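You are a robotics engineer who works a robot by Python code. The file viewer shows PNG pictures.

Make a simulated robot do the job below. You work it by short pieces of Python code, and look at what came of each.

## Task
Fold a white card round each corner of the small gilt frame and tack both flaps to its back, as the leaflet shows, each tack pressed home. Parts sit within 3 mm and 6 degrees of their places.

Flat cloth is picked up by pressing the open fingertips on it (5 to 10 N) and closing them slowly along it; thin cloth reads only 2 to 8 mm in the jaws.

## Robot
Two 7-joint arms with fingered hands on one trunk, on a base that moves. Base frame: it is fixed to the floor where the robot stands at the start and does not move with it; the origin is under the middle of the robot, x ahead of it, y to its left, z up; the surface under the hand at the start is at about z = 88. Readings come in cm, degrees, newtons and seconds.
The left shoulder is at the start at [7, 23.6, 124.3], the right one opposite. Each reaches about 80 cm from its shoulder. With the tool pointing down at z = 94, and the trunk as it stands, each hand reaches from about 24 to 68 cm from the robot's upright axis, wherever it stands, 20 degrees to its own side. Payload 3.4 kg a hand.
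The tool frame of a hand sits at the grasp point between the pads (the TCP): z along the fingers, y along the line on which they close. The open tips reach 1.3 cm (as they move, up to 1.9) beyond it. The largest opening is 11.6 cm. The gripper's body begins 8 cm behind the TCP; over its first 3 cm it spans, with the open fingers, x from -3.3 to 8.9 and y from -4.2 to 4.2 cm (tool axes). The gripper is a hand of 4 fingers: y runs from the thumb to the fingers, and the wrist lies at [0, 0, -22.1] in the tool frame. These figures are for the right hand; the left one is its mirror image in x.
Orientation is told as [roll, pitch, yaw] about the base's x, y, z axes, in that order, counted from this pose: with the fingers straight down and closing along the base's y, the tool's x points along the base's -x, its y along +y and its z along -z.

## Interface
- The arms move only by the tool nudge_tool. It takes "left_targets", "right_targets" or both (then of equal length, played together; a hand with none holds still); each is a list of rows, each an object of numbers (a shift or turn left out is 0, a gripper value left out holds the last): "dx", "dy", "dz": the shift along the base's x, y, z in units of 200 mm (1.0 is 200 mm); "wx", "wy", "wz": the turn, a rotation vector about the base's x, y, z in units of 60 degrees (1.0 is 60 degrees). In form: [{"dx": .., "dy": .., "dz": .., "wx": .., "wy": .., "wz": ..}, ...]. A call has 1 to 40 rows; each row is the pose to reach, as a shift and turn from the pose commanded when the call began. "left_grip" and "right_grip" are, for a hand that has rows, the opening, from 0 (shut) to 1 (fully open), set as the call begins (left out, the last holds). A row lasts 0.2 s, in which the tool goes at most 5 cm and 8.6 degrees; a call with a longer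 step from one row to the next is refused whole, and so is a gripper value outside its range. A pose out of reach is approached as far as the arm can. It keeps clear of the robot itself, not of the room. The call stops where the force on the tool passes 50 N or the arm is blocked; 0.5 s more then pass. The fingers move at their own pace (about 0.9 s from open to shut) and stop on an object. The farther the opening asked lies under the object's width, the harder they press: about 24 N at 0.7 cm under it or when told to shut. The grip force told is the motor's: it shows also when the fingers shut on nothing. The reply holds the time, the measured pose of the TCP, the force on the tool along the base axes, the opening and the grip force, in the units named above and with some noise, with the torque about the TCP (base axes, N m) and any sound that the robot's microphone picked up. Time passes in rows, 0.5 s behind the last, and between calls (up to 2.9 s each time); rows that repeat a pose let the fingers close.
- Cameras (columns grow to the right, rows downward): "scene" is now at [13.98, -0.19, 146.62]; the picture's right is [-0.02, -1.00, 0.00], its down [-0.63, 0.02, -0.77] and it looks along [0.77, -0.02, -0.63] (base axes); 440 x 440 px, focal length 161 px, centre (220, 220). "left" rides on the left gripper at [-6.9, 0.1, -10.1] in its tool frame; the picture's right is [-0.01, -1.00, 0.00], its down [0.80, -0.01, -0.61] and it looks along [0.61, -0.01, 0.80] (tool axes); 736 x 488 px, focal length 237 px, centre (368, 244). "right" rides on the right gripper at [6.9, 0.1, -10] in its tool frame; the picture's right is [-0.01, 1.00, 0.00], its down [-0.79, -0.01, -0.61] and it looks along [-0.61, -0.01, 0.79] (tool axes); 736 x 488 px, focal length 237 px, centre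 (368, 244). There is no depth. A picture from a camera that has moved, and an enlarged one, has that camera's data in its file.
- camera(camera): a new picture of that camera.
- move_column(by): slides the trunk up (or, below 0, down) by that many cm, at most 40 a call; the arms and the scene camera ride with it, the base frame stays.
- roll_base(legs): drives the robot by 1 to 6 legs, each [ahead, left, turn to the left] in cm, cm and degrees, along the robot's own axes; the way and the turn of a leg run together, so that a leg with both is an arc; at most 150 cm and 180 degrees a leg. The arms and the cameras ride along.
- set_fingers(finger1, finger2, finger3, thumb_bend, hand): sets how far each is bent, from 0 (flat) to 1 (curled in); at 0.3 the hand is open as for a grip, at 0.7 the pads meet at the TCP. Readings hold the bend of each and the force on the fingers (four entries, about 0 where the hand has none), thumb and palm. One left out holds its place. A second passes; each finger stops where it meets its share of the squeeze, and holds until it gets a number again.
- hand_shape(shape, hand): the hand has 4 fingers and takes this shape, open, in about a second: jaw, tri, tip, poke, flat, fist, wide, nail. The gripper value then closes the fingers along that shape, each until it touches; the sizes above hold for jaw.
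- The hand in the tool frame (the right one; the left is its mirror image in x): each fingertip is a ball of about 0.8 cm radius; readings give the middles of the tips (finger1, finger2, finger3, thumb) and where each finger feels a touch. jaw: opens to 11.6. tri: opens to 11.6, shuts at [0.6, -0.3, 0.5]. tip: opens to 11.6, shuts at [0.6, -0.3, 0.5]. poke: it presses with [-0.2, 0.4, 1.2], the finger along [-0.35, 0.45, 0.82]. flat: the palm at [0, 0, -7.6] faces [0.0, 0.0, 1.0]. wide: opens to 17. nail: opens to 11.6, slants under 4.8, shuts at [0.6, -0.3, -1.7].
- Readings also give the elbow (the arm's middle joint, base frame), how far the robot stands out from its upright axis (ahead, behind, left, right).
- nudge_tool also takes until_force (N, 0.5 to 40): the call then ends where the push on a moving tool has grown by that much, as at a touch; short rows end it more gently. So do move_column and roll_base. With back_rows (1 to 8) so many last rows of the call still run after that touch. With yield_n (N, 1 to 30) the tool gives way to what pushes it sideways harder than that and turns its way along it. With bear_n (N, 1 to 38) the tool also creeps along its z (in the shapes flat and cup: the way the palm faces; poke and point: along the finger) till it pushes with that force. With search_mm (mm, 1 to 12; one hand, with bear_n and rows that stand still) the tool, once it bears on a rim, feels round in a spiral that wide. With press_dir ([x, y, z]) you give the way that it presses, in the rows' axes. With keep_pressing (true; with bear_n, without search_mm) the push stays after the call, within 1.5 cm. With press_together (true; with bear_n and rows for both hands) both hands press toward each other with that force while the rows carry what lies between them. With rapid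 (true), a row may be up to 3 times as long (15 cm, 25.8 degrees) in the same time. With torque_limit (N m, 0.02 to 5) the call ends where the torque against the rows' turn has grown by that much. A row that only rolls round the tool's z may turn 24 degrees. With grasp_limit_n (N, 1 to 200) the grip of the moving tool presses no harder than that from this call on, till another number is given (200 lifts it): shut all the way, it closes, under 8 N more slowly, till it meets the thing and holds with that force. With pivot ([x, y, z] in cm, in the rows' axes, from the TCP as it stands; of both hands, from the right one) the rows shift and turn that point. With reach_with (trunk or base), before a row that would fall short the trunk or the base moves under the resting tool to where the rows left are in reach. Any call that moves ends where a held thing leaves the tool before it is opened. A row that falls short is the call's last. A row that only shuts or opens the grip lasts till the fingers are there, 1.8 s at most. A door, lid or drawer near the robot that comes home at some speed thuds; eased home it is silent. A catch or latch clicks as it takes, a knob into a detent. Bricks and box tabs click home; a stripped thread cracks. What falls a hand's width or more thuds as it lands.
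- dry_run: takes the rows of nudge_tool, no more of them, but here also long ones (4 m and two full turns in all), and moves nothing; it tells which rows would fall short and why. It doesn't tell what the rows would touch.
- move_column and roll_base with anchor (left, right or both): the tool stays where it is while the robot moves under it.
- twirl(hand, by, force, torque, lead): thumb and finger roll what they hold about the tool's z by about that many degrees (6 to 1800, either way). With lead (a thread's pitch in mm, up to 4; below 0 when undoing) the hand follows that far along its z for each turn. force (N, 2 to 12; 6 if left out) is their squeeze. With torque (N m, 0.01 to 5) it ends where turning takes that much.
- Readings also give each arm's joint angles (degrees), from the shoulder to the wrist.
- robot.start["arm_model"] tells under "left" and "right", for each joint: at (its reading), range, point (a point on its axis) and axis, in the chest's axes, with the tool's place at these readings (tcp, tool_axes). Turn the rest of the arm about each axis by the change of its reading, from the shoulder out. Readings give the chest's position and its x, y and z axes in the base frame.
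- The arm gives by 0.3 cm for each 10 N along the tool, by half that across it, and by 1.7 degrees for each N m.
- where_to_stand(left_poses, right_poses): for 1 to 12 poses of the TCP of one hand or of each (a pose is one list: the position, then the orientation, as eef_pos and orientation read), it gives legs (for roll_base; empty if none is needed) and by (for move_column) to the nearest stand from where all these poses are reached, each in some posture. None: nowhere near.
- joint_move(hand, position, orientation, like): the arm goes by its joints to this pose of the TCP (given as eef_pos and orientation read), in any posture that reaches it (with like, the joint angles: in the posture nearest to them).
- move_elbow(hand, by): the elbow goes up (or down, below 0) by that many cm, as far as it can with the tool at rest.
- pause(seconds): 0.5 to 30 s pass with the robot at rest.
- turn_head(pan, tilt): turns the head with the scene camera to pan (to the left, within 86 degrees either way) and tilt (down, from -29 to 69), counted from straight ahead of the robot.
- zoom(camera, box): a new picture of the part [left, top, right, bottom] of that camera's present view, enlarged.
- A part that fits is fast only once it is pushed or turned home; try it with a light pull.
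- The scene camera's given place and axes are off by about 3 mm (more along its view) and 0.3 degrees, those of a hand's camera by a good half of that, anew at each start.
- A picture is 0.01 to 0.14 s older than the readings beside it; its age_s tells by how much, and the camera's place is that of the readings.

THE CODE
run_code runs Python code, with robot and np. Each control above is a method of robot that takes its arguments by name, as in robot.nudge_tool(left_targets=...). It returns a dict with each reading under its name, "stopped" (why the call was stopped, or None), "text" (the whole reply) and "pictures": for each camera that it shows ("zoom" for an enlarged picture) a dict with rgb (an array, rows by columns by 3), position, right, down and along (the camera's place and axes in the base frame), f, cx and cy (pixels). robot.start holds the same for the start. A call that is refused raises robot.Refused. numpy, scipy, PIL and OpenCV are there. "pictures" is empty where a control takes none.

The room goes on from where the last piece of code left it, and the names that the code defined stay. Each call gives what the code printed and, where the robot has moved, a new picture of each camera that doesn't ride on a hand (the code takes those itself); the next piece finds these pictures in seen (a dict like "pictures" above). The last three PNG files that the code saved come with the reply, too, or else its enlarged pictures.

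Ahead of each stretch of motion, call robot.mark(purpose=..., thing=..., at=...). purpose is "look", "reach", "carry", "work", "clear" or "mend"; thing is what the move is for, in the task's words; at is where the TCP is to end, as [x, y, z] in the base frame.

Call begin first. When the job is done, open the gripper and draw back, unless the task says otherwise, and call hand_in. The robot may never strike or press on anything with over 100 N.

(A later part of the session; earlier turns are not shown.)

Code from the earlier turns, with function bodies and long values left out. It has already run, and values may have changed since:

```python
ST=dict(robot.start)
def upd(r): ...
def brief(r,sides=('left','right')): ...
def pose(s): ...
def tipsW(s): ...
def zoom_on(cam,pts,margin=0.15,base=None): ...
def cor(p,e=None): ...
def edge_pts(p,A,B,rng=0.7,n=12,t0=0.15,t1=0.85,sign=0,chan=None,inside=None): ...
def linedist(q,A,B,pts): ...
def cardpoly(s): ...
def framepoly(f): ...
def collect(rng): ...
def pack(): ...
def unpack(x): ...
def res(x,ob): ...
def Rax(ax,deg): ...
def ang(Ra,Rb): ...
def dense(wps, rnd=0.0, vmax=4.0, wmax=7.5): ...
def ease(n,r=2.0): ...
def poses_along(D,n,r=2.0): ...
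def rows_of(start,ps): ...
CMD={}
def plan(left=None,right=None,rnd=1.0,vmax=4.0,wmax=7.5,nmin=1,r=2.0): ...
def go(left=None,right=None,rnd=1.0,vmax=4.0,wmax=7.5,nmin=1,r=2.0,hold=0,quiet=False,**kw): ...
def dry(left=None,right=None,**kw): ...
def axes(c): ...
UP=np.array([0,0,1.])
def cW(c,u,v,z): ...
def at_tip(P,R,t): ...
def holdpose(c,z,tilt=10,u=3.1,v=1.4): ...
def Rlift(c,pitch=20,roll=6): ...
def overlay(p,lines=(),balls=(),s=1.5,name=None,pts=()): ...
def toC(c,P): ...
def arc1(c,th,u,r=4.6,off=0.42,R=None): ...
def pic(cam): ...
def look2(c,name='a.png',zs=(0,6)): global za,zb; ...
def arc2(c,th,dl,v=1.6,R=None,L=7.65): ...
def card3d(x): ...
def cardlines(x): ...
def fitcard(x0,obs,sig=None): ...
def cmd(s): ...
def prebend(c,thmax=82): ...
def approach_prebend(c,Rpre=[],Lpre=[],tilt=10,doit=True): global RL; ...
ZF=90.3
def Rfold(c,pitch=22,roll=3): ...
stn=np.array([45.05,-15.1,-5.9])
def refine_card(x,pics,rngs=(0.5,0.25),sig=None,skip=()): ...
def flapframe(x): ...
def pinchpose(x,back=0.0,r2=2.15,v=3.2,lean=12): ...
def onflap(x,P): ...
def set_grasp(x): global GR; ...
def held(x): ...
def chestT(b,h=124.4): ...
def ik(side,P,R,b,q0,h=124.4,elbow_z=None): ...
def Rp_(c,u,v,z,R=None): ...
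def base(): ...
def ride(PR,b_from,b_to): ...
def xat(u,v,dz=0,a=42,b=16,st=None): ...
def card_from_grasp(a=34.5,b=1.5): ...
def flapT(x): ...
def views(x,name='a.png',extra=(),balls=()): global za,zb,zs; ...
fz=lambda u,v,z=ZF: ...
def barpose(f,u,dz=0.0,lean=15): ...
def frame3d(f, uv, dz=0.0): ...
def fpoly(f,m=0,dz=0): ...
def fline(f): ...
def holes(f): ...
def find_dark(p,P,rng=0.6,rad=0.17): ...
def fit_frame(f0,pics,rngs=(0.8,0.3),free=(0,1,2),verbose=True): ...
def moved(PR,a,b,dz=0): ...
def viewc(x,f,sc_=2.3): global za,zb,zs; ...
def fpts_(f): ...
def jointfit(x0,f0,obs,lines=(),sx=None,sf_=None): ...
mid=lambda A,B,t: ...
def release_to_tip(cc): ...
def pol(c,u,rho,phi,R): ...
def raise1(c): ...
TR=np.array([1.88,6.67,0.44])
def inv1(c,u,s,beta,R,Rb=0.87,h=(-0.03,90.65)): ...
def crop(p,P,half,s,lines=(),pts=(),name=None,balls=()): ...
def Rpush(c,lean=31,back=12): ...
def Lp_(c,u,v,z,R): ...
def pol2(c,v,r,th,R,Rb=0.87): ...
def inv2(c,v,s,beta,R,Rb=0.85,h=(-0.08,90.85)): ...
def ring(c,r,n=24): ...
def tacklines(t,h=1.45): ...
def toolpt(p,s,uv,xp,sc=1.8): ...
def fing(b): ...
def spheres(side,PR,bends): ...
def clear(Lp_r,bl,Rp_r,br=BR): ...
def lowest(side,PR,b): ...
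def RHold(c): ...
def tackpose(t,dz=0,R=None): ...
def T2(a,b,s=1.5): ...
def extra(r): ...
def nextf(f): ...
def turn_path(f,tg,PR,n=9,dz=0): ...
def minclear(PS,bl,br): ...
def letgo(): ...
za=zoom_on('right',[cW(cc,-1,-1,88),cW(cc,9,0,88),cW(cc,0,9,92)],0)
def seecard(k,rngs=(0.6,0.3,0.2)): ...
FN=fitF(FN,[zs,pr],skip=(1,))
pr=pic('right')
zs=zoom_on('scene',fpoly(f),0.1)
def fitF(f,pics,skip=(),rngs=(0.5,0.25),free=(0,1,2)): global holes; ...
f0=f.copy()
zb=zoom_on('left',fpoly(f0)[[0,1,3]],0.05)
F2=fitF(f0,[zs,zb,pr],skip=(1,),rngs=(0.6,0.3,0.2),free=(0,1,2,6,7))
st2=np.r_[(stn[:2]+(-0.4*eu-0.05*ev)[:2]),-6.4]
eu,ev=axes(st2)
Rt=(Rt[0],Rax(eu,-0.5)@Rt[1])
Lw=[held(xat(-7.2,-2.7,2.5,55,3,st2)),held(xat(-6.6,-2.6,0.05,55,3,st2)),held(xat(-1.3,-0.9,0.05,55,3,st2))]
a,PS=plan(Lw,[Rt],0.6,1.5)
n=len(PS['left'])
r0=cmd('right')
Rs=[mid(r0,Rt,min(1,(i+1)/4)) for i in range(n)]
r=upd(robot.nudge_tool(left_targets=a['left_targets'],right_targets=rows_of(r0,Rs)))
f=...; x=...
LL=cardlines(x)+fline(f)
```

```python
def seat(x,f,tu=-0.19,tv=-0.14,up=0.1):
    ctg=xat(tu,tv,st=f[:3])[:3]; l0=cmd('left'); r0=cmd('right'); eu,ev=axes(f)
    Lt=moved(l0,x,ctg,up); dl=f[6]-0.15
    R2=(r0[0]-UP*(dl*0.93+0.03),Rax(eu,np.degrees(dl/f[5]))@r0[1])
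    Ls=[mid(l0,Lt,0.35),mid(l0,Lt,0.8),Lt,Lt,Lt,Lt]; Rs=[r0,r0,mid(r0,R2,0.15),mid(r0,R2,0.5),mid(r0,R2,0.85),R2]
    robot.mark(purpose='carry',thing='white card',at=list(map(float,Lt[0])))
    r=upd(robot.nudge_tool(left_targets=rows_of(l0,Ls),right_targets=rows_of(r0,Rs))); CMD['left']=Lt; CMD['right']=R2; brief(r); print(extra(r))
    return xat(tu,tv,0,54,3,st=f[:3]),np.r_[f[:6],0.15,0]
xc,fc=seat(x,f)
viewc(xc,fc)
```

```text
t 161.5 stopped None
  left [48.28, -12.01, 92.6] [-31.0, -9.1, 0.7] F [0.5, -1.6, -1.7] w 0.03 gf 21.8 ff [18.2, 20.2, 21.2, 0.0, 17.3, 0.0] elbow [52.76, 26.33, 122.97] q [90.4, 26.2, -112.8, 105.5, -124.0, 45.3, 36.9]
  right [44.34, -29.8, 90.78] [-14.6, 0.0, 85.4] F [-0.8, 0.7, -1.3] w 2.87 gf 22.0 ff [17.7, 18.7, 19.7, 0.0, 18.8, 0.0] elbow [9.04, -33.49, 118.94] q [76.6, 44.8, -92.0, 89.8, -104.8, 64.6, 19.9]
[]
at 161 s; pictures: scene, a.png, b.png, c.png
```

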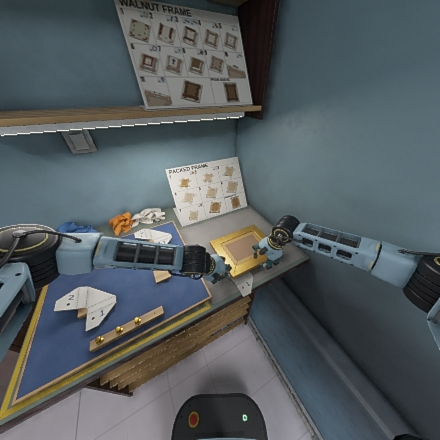

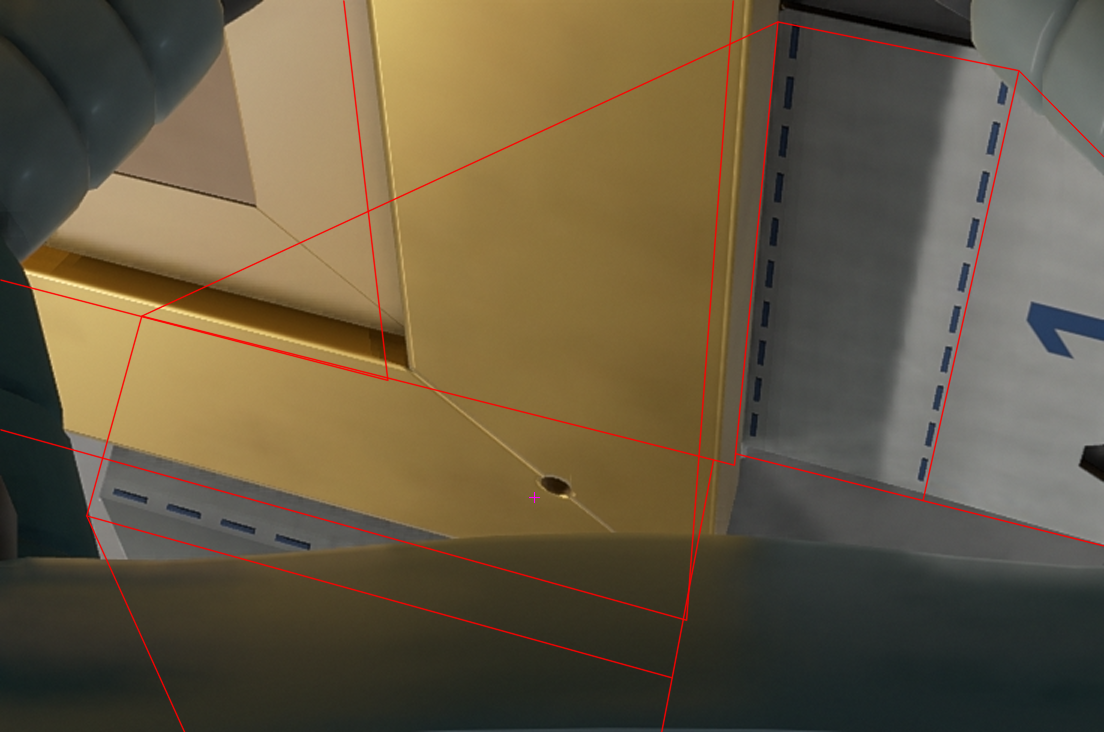

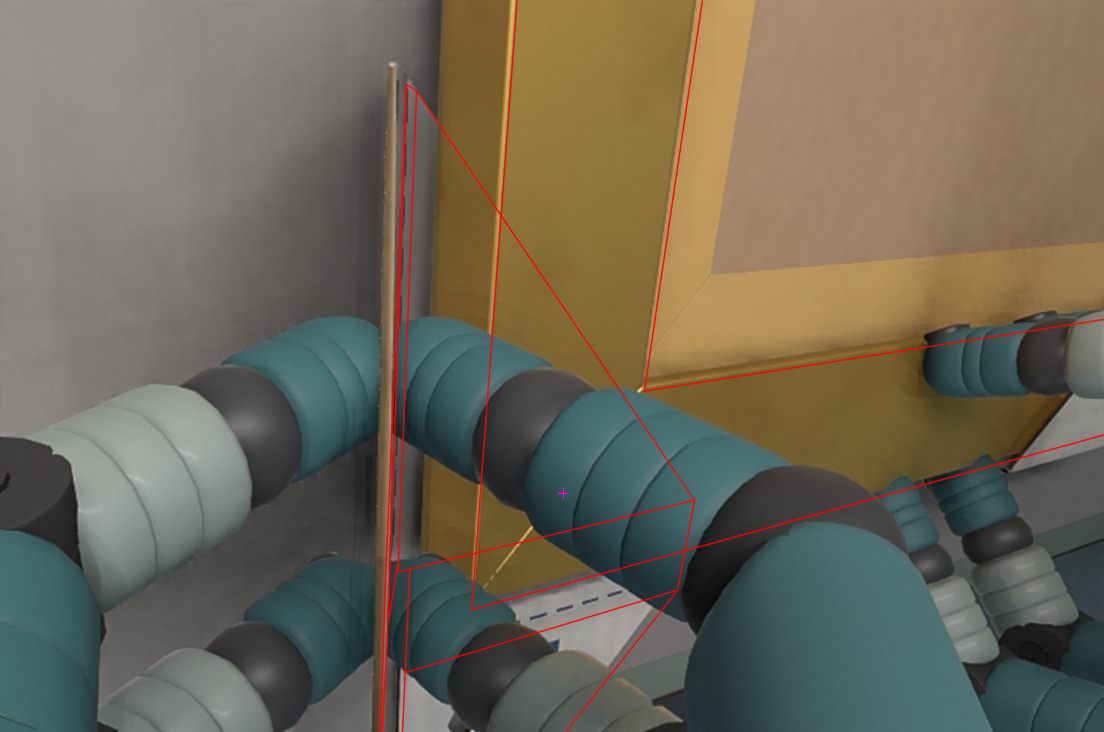

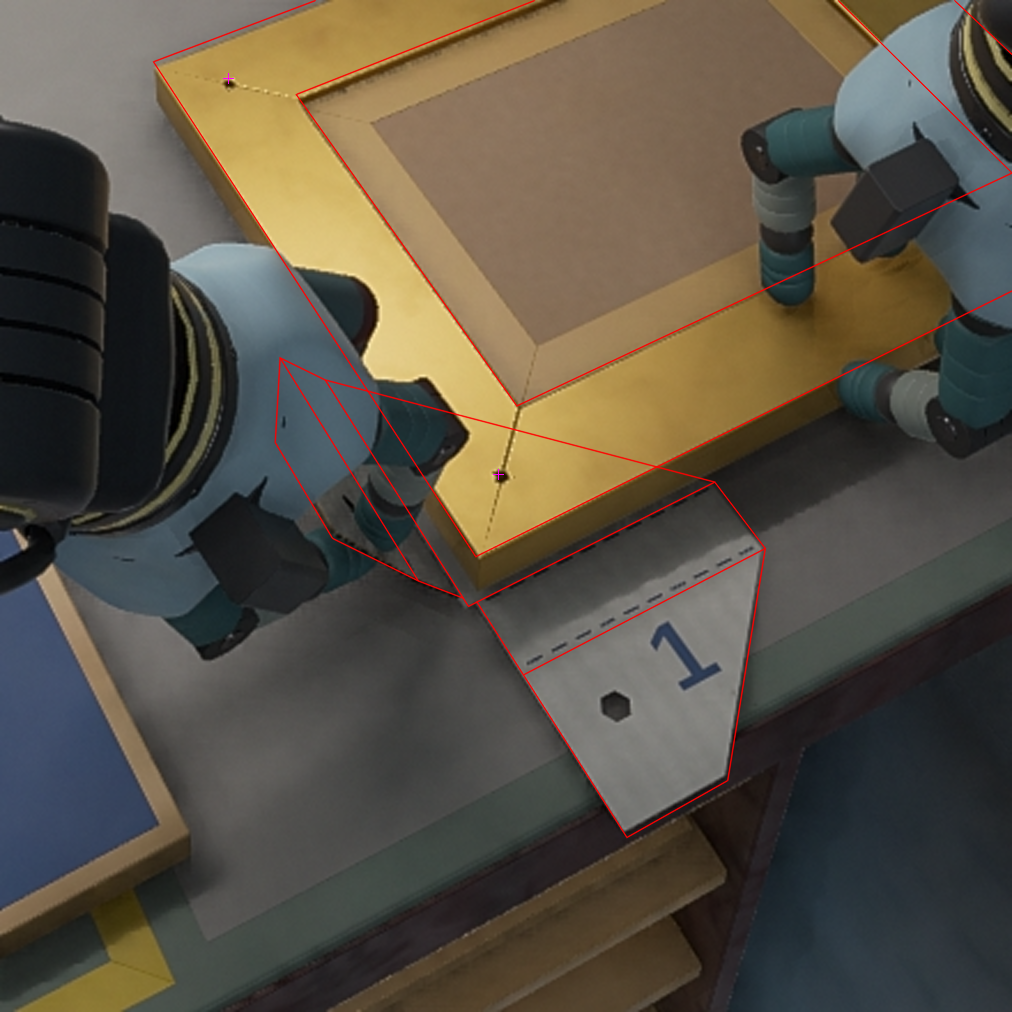

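```python
eu,ev=axes(xc); xc[:2]+=(ev*0.08)[:2]; XC=xc.copy(); FC=fc.copy(); cc=XC[:3].copy(); RF0=Rfold(cc,24,-5)
release_to_tip(cc)
print(toC(cc,tipsW('right')),ST['left_wrist_force'])
viewc(XC,FC)
```

```text
t 166.2 stopped None
  right [35.32, -22.51, 90.81] [-5.0, -23.9, -5.8] F [0.2, 0.3, -0.7] w 4.85 gf 0.1 ff [0.1, 0.0, 0.1, 0.0, 0.1, 0.1] elbow [0.32, -34.27, 117.04] q [63.7, 61.7, -88.2, 127.2, -134.1, 66.7, 137.5]
   miss right [0.02 0.01 0.11] 0.12
    ["right joints allow a turn about the tool's z of: [40.0, -330.0]"]
[[1.84, 5.65, 0.57], [-1.89, 0.99, 0.49], [-1.89, -1.0, 0.48], [1.88, 2.41, -2.22]] [0.0, 0.0, 0.1, 0.1, 0.1, 0.0]
[[  3.46  -9.97  89.08]
 [  8.08  -6.73  91.03]
 [ 10.07  -6.8   91.2 ]
 [  6.45 -11.23  91.86]] [-0.1, -0.1, -1.6]
at 168 s; pictures: scene, a.png, b.png, c.png
```

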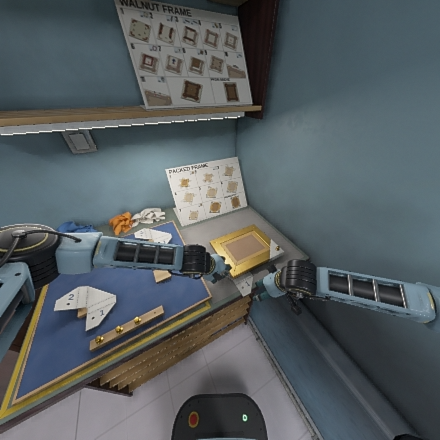

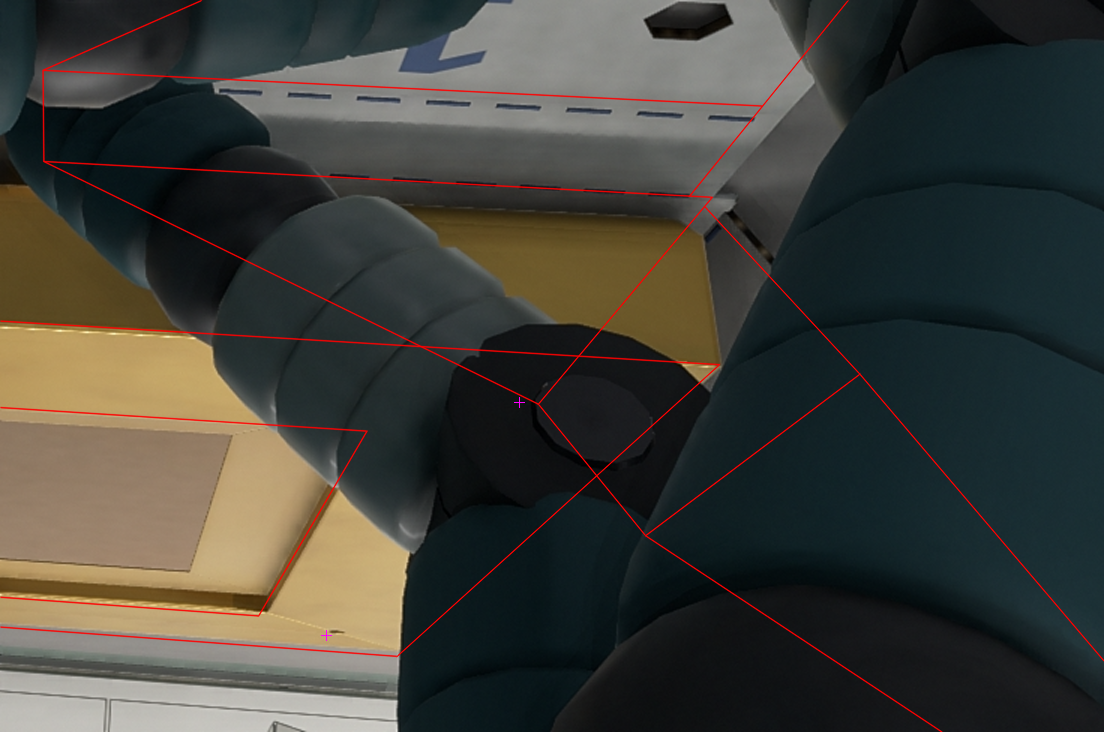

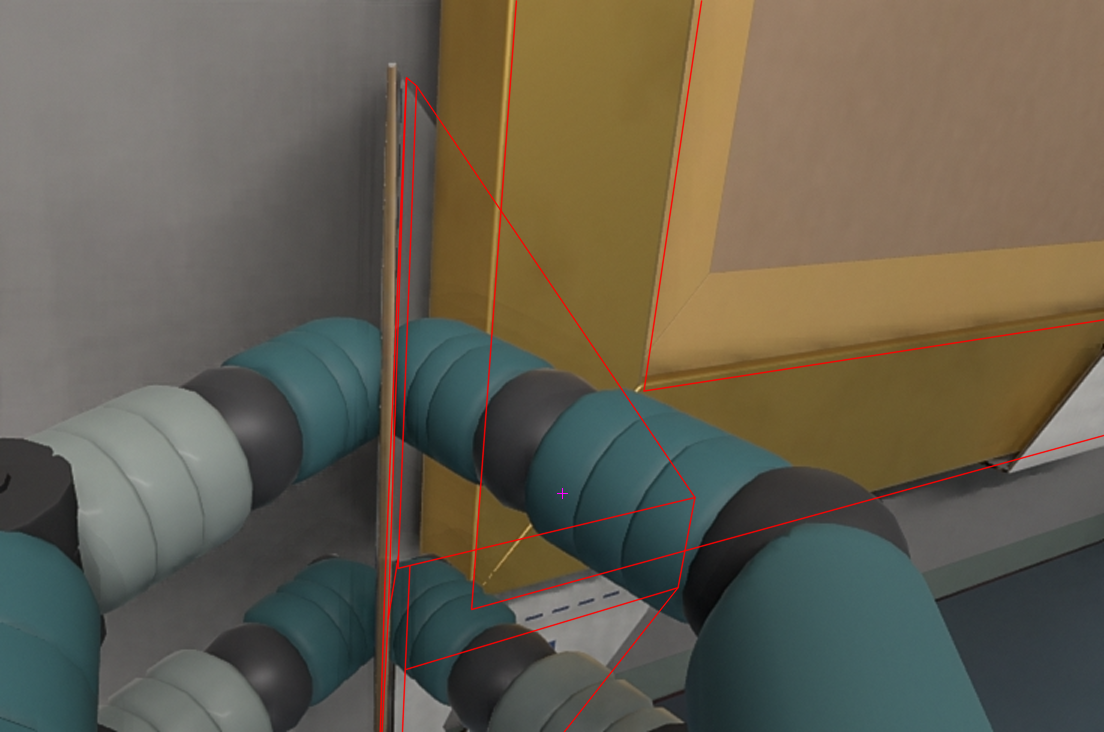

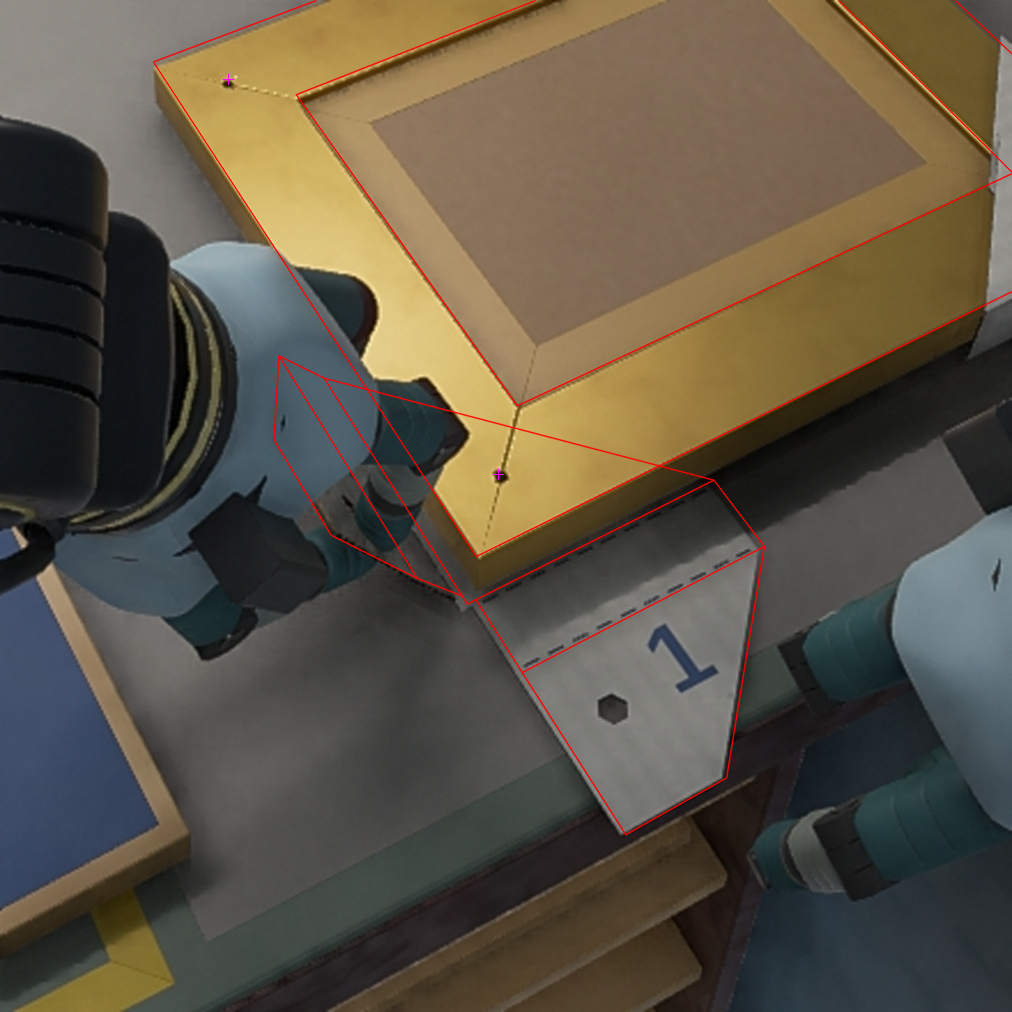

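```python
def play(left=None,right=None,**kw):
    a={s+'_targets':rows_of(cmd(s),ps) for s,ps in (('left',left),('right',right)) if ps}
    r=upd(robot.nudge_tool(**a,**kw))
    for s,ps in (('left',left),('right',right)):
        if ps:
            if r['stopped']: CMD.pop(s,None)
            else: CMD[s]=ps[-1]
    brief(r,[s for s,ps in (('left',left),('right',right)) if ps]); print(extra(r)); return r
def fold1(c,f,du=0.65):
    R=Rfold(c,24,-5)
    W=[Rp_(c,2.35,-9.5,88.3,R),Rp_(c,2.3,-8.7,87.65,R),Rp_(c,2.3,-8.05,87.62,R)]
    W+=[pol(c,u,rho,phi,R) for u,rho,phi in ((2.3,7.85,2),(2.3,7.7,10),(2.3,7.55,19),(2.3,7.4,28),(2.35,7.2,37),(2.45,6.9,46),(2.9,6.4,55),(3.8,5.75,63),(4.9,5.15,69),(5.55,4.87,74))]
    W+=[inv1(f[:3],5.45+du*t,2.3-1.15*t,90*t,R,h=(-0.1+0.15*t,90.63)) for t in (0.0,0.16,0.32,0.48,0.65,0.83,1.0)]
    W.append((W[-1][0]-UP*0.4,R))
    robot.mark(purpose='work',thing='flap 1 of the white card',at=list(map(float,W[-1][0])))
    r=play(right=W); print(toC(f[:3],tipsW('right')),r['left_wrist_force'])
fold1(cc,FC)
cc=FC[:3].copy(); XC[4:6]=90; viewc(XC,FC)
```

```text
t 172.4 stopped None
  right [45.95, -27.33, 93.19] [-4.5, -23.9, -5.8] F [0.2, 0.9, 4.6] w 3.76 gf 1.0 ff [3.2, 0.1, 0.0, 0.0, 0.1, 0.0] elbow [8.34, -33.02, 116.86] q [70.1, 45.9, -84.1, 100.2, -121.6, 65.6, 123.0]
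[]
[[ 5.41  0.88 91.69]
 [11.56  4.29 93.44]
 [13.55  4.22 93.59]
 [ 9.94 -0.21 94.28]] [0.1, -1.1, -1.1]
at 173 s; pictures: scene, a.png, b.png, c.png
```

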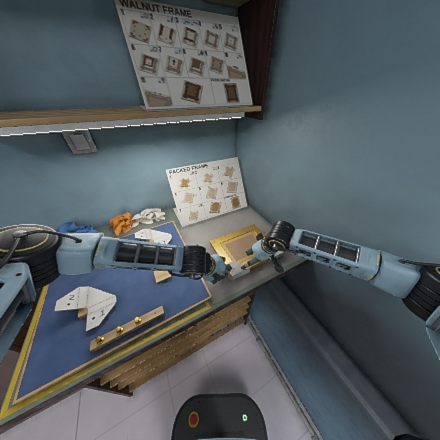

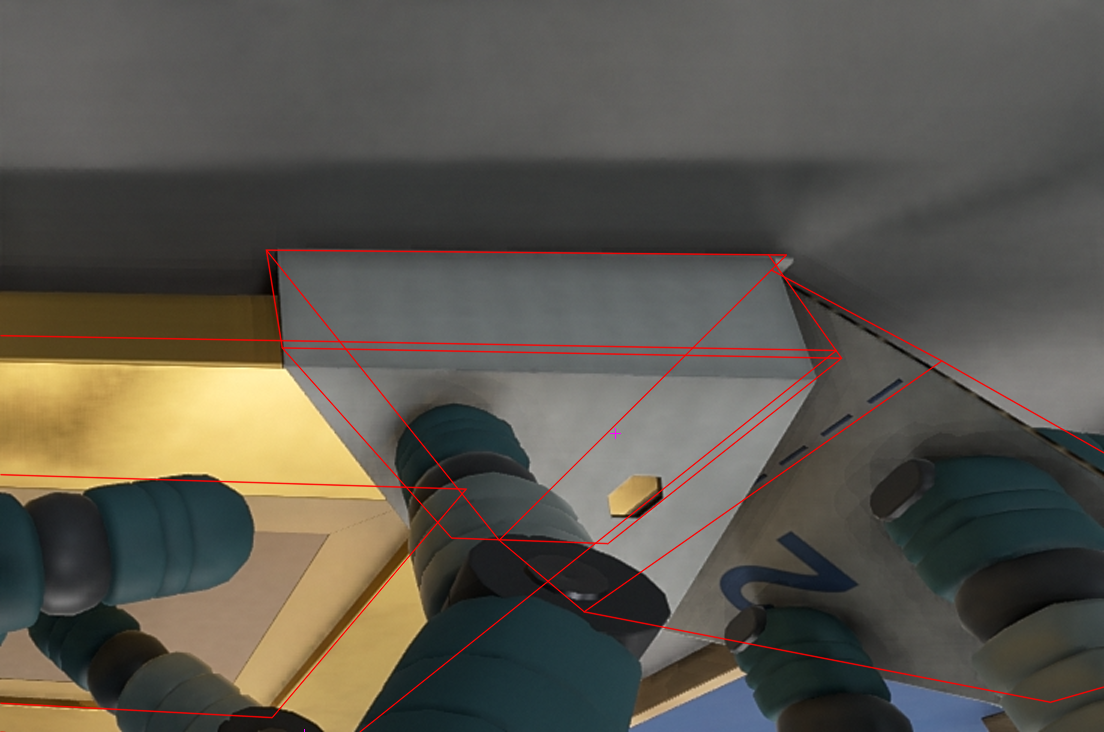

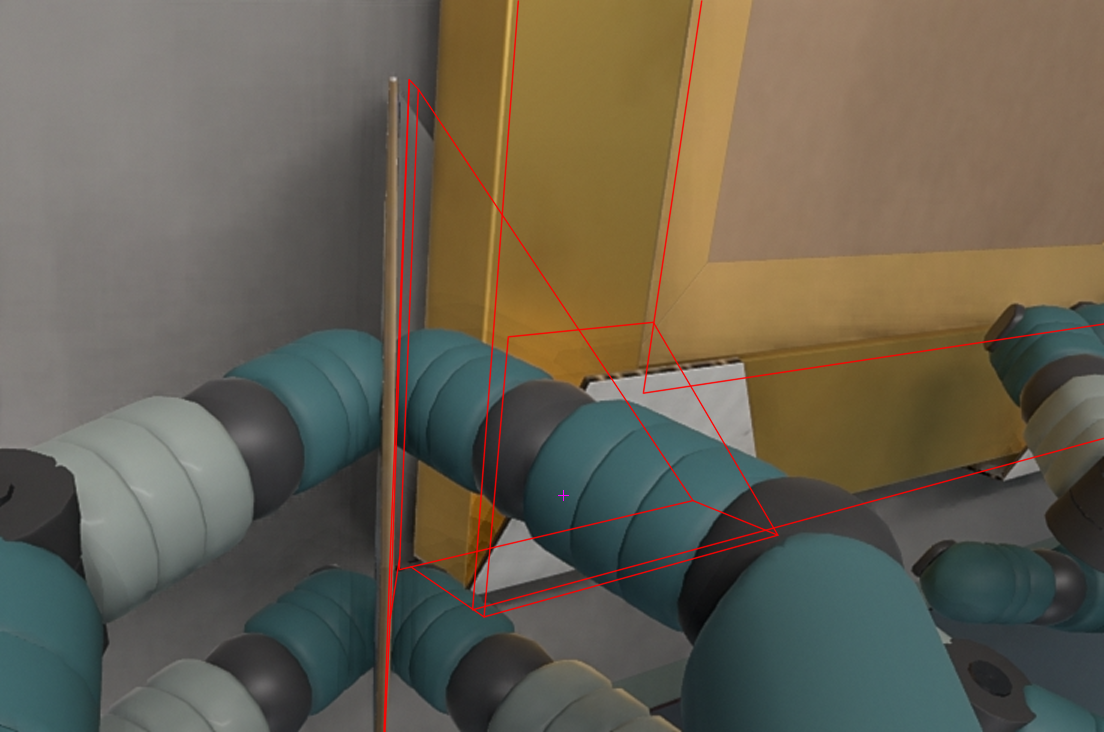

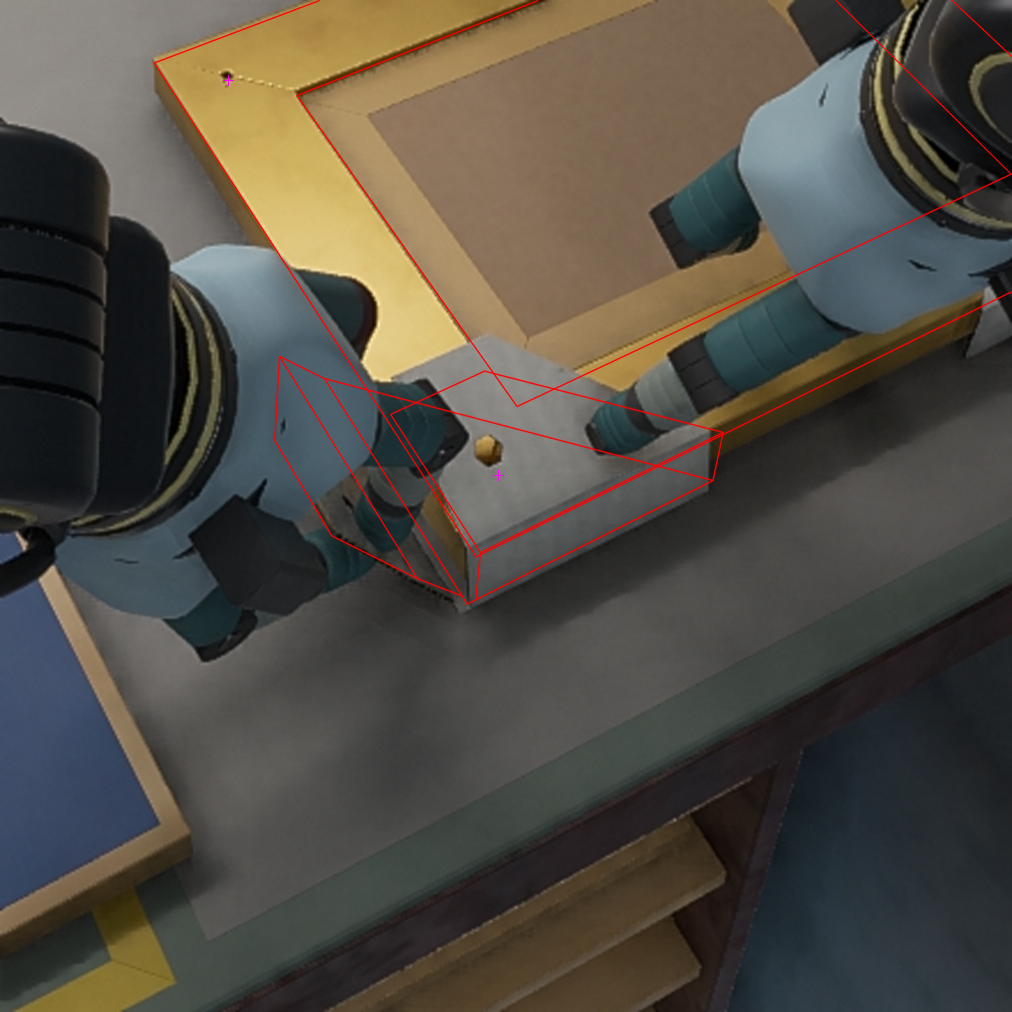

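```python
zs2=zoom_on('scene',fpoly(FC),0.05); pl=pic('left'); pr=pic('right')
F2=fitF(FC,[zs2,zs,pl],skip=(0,1),rngs=(0.5,0.25)); print(toC(cc,[F2[0],F2[1],0]))
x=XC.copy(); x[4]=96; x[5]=62
X2,res_,n=refine_card(x,[za,zs],rngs=(0.4,0.2),sig=[1,1,5,.05,8,15,5,5]); print(X2,res_,n,toC(F2,[X2[0],X2[1],0]),toC(F2,card3d(X2)['h1']))
print(ST['right_fingertips'],ST['right_bend'],ST.get('right_touch'),toC(F2,tipsW('right')[0]),toC(F2,CMD['right'][0]+CMD['right'][1]@TR))
LL=cardlines(X2)+fline(F2)
overlay(za,LL,s=1.5,name='a.png',pts=holes(F2)); overlay(zb,LL,s=1.5,name='b.png',pts=holes(F2)); overlay(zs,LL,s=2.3,name='c.png',pts=holes(F2));
```

```text
frame [ 45.13 -14.58  -6.    90.29  26.05  21.05   0.15   0.  ] edges 10 holes [('scene', 2), ('scene', 3), ('scene', 3)] res 0.45
[-0.08  0.21  0.  ]
[ 45.1  -14.29  -6.84  88.07  94.86  55.74  54.56   5.27] 0.015998140040506297 8 [-0.29 -0.05  0.  ] [ 1.79  1.88 91.49]
[[1.93, 7.15, 0.23], [-1.89, 0.99, 0.49], [-1.89, -1.0, 0.48], [1.88, 2.41, -2.22]] [0.25, 0.69, 0.69, 1.0] [[1.77, 7.2, 0.76], None, None, None] [ 5.49  0.68 91.69] [ 6.18  1.   91.1 ]
at 173 s; pictures: a.png, b.png, c.png
```

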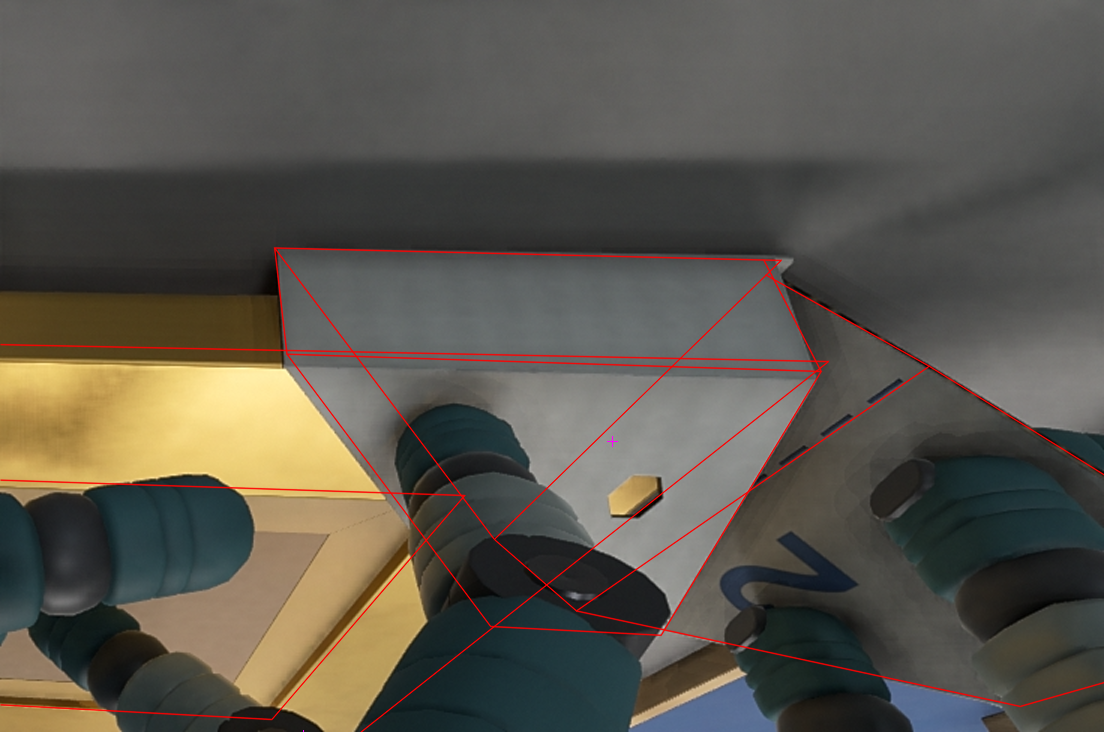

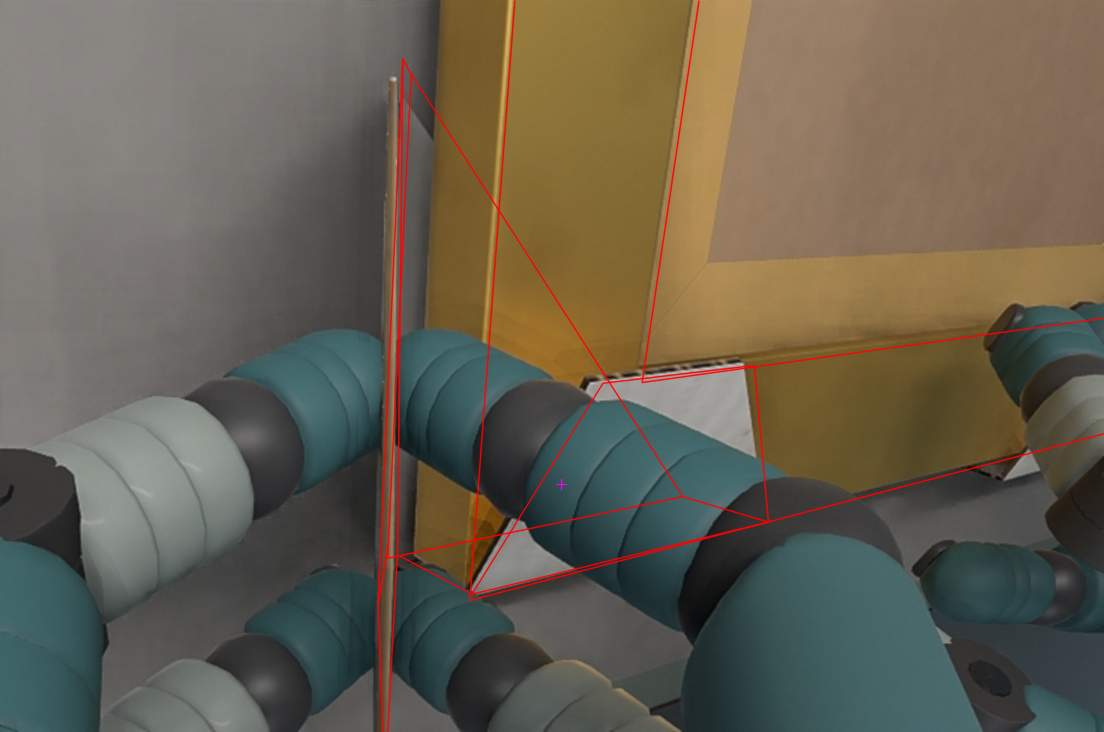

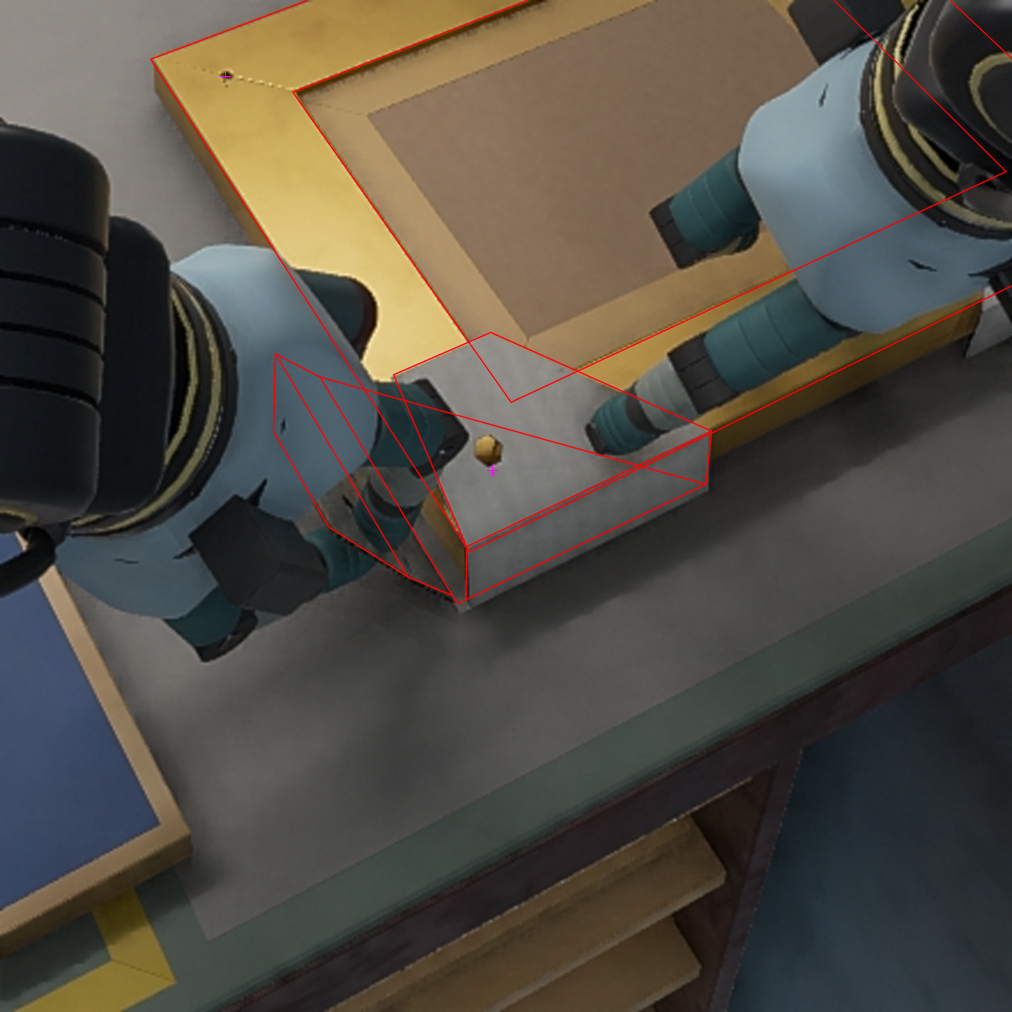

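```python
FC=F2.copy(); cc=FC[:3].copy(); eu,ev=axes(cc)
Rs=[Rp_(cc,6.2,1.15,91.55,Rfold(cc,24,-2)),Rp_(cc,6.25,1.35,91.85,Rfold(cc,24.5,2)),Rp_(cc,6.35,1.45,91.6,Rfold(cc,25,5)),Rp_(cc,6.4,1.42,91.25,Rfold(cc,26,8)),Rp_(cc,6.45,1.35,90.95,Rfold(cc,26,8))]
l0=cmd('left'); Lt=(l0[0]+eu*0.13+ev*0.15,l0[1]); Ls=[mid(l0,Lt,t) for t in (0.3,0.7,1,1,1)]
robot.mark(purpose='work',thing='flap 1 of the white card',at=list(map(float,Rs[-1][0])))
r=play(Ls,Rs); print(r['right_fingertips'][0],toC(cc,tipsW('right')))
XC=np.r_[xat(-0.15,-0.15,0,54,3,st=cc)]; XC[4:6]=93,87; viewc(XC,FC)
H=cW(cc,1.9,1.9,90.6); crop(zoom_on('scene',[H],0),H,450,6,name='c.png',pts=holes(FC));
```

```text
t 174.0 stopped None
  left [48.25, -12.03, 92.67] [-31.1, -9.3, 0.8] F [-2.1, 0.9, 1.5] w 0.03 gf 22.3 ff [17.6, 23.4, 22.4, 0.0, 18.1, 0.1] elbow [53.16, 26.71, 123.04] q [90.2, 25.9, -112.8, 104.8, -123.8, 45.1, 36.5]
  right [46.85, -27.85, 91.66] [8.6, -25.9, -6.3] F [0.5, -0.1, 2.9] w 3.77 gf 1.1 ff [2.9, 0.0, 0.1, 0.1, 0.0, 0.0] elbow [6.91, -33.41, 116.43] q [65.7, 47.8, -79.9, 92.0, -105.9, 55.2, 105.5]
[]
[1.97, 7.16, 0.21] [[ 5.89  0.99 91.58]
 [11.97  4.95 92.18]
 [13.94  5.07 91.92]
 [10.95  0.3  93.14]]
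at 174 s; pictures: scene, a.png, b.png, c.png
```

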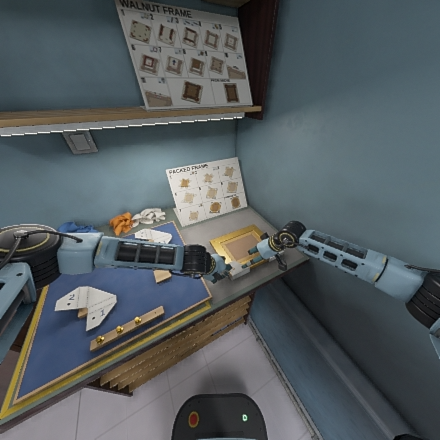

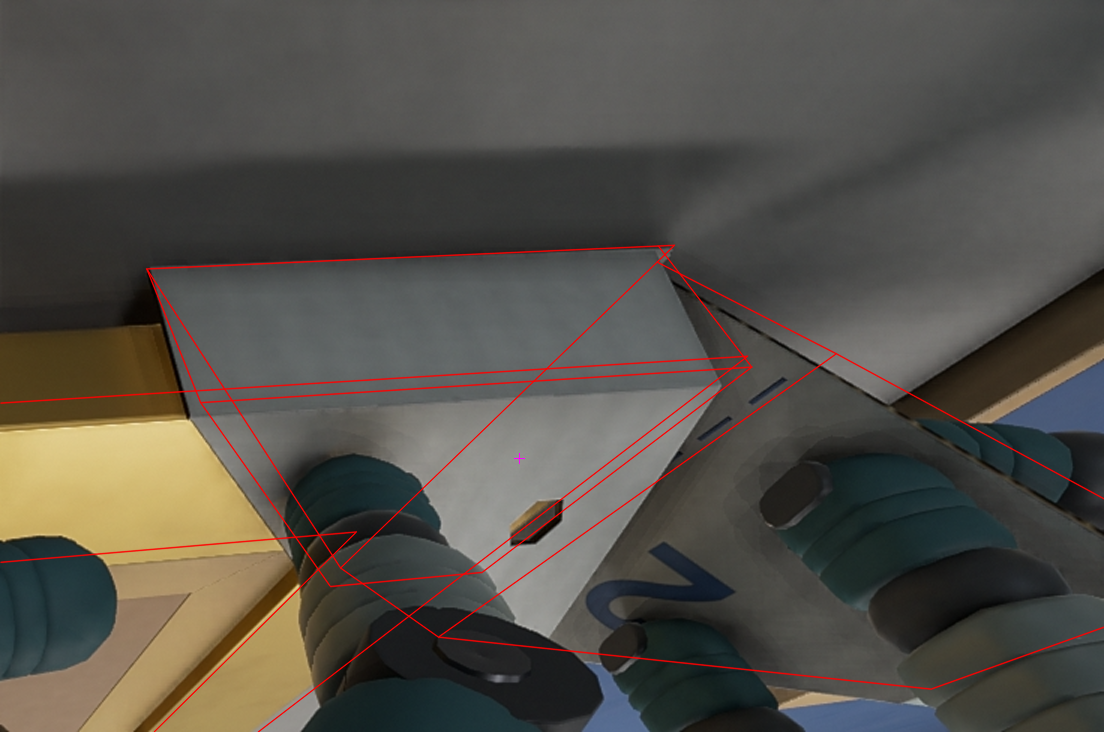

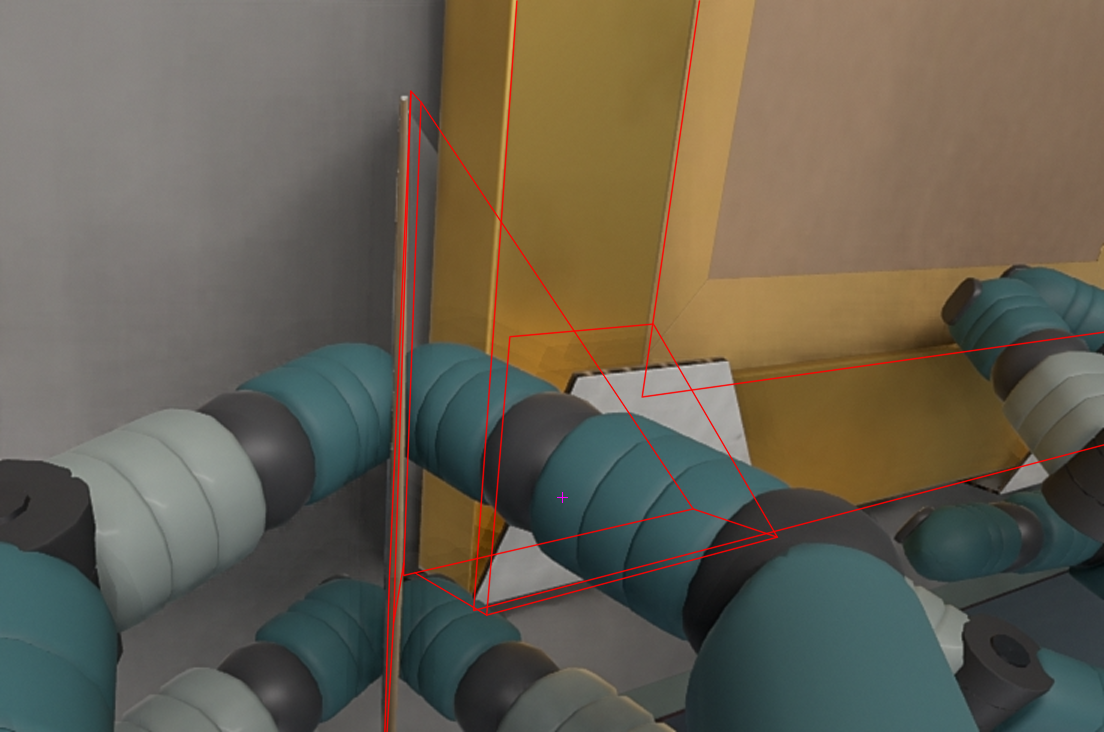

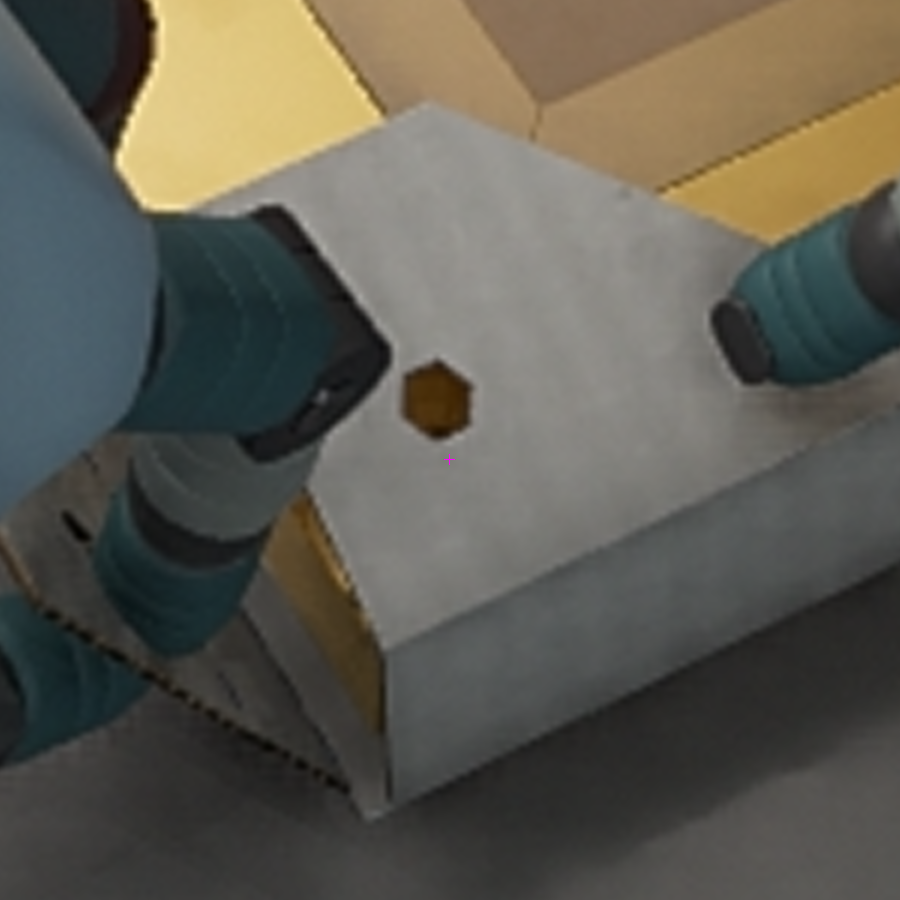

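```python
zs2=zoom_on('scene',fpoly(FC),0.05); pl=pic('left')
F2=fitF(FC,[zs2,zs,pl],skip=(0,1),rngs=(0.5,0.25)); print(toC(cc,[F2[0],F2[1],0]))
x=XC.copy(); x[4]=98; x[5]=60
X2,res_,n=refine_card(x,[za,zs],rngs=(0.4,0.2),sig=[1,1,5,.01,8,15,5,5]); print(X2,res_,n,toC(F2,[X2[0],X2[1],0]),toC(F2,card3d(X2)['h1']))
print(toC(F2,tipsW('right')[0]))
LL=cardlines(X2)+fline(F2)
overlay(za,LL,s=1.5,name='a.png',pts=holes(F2)); overlay(zb,LL,s=1.5,name='b.png',pts=holes(F2)); overlay(zs,LL,s=2.3,name='c.png',pts=holes(F2));
```

```text
frame [ 45.24 -14.6   -6.22  90.29  26.05  21.05   0.15   0.  ] edges 10 holes [('scene', 2), ('scene', 3), ('scene', 3)] res 0.39
[0.01 0.11 0.  ]
[ 45.22 -14.4   -7.42  88.24  99.21  56.46  52.55   6.9 ] 0.013603678966623392 8 [-0.2  -0.04  0.  ] [ 1.9   2.15 91.48]
[ 5.88  0.9  91.58]
at 174 s; pictures: a.png, b.png, c.png
```

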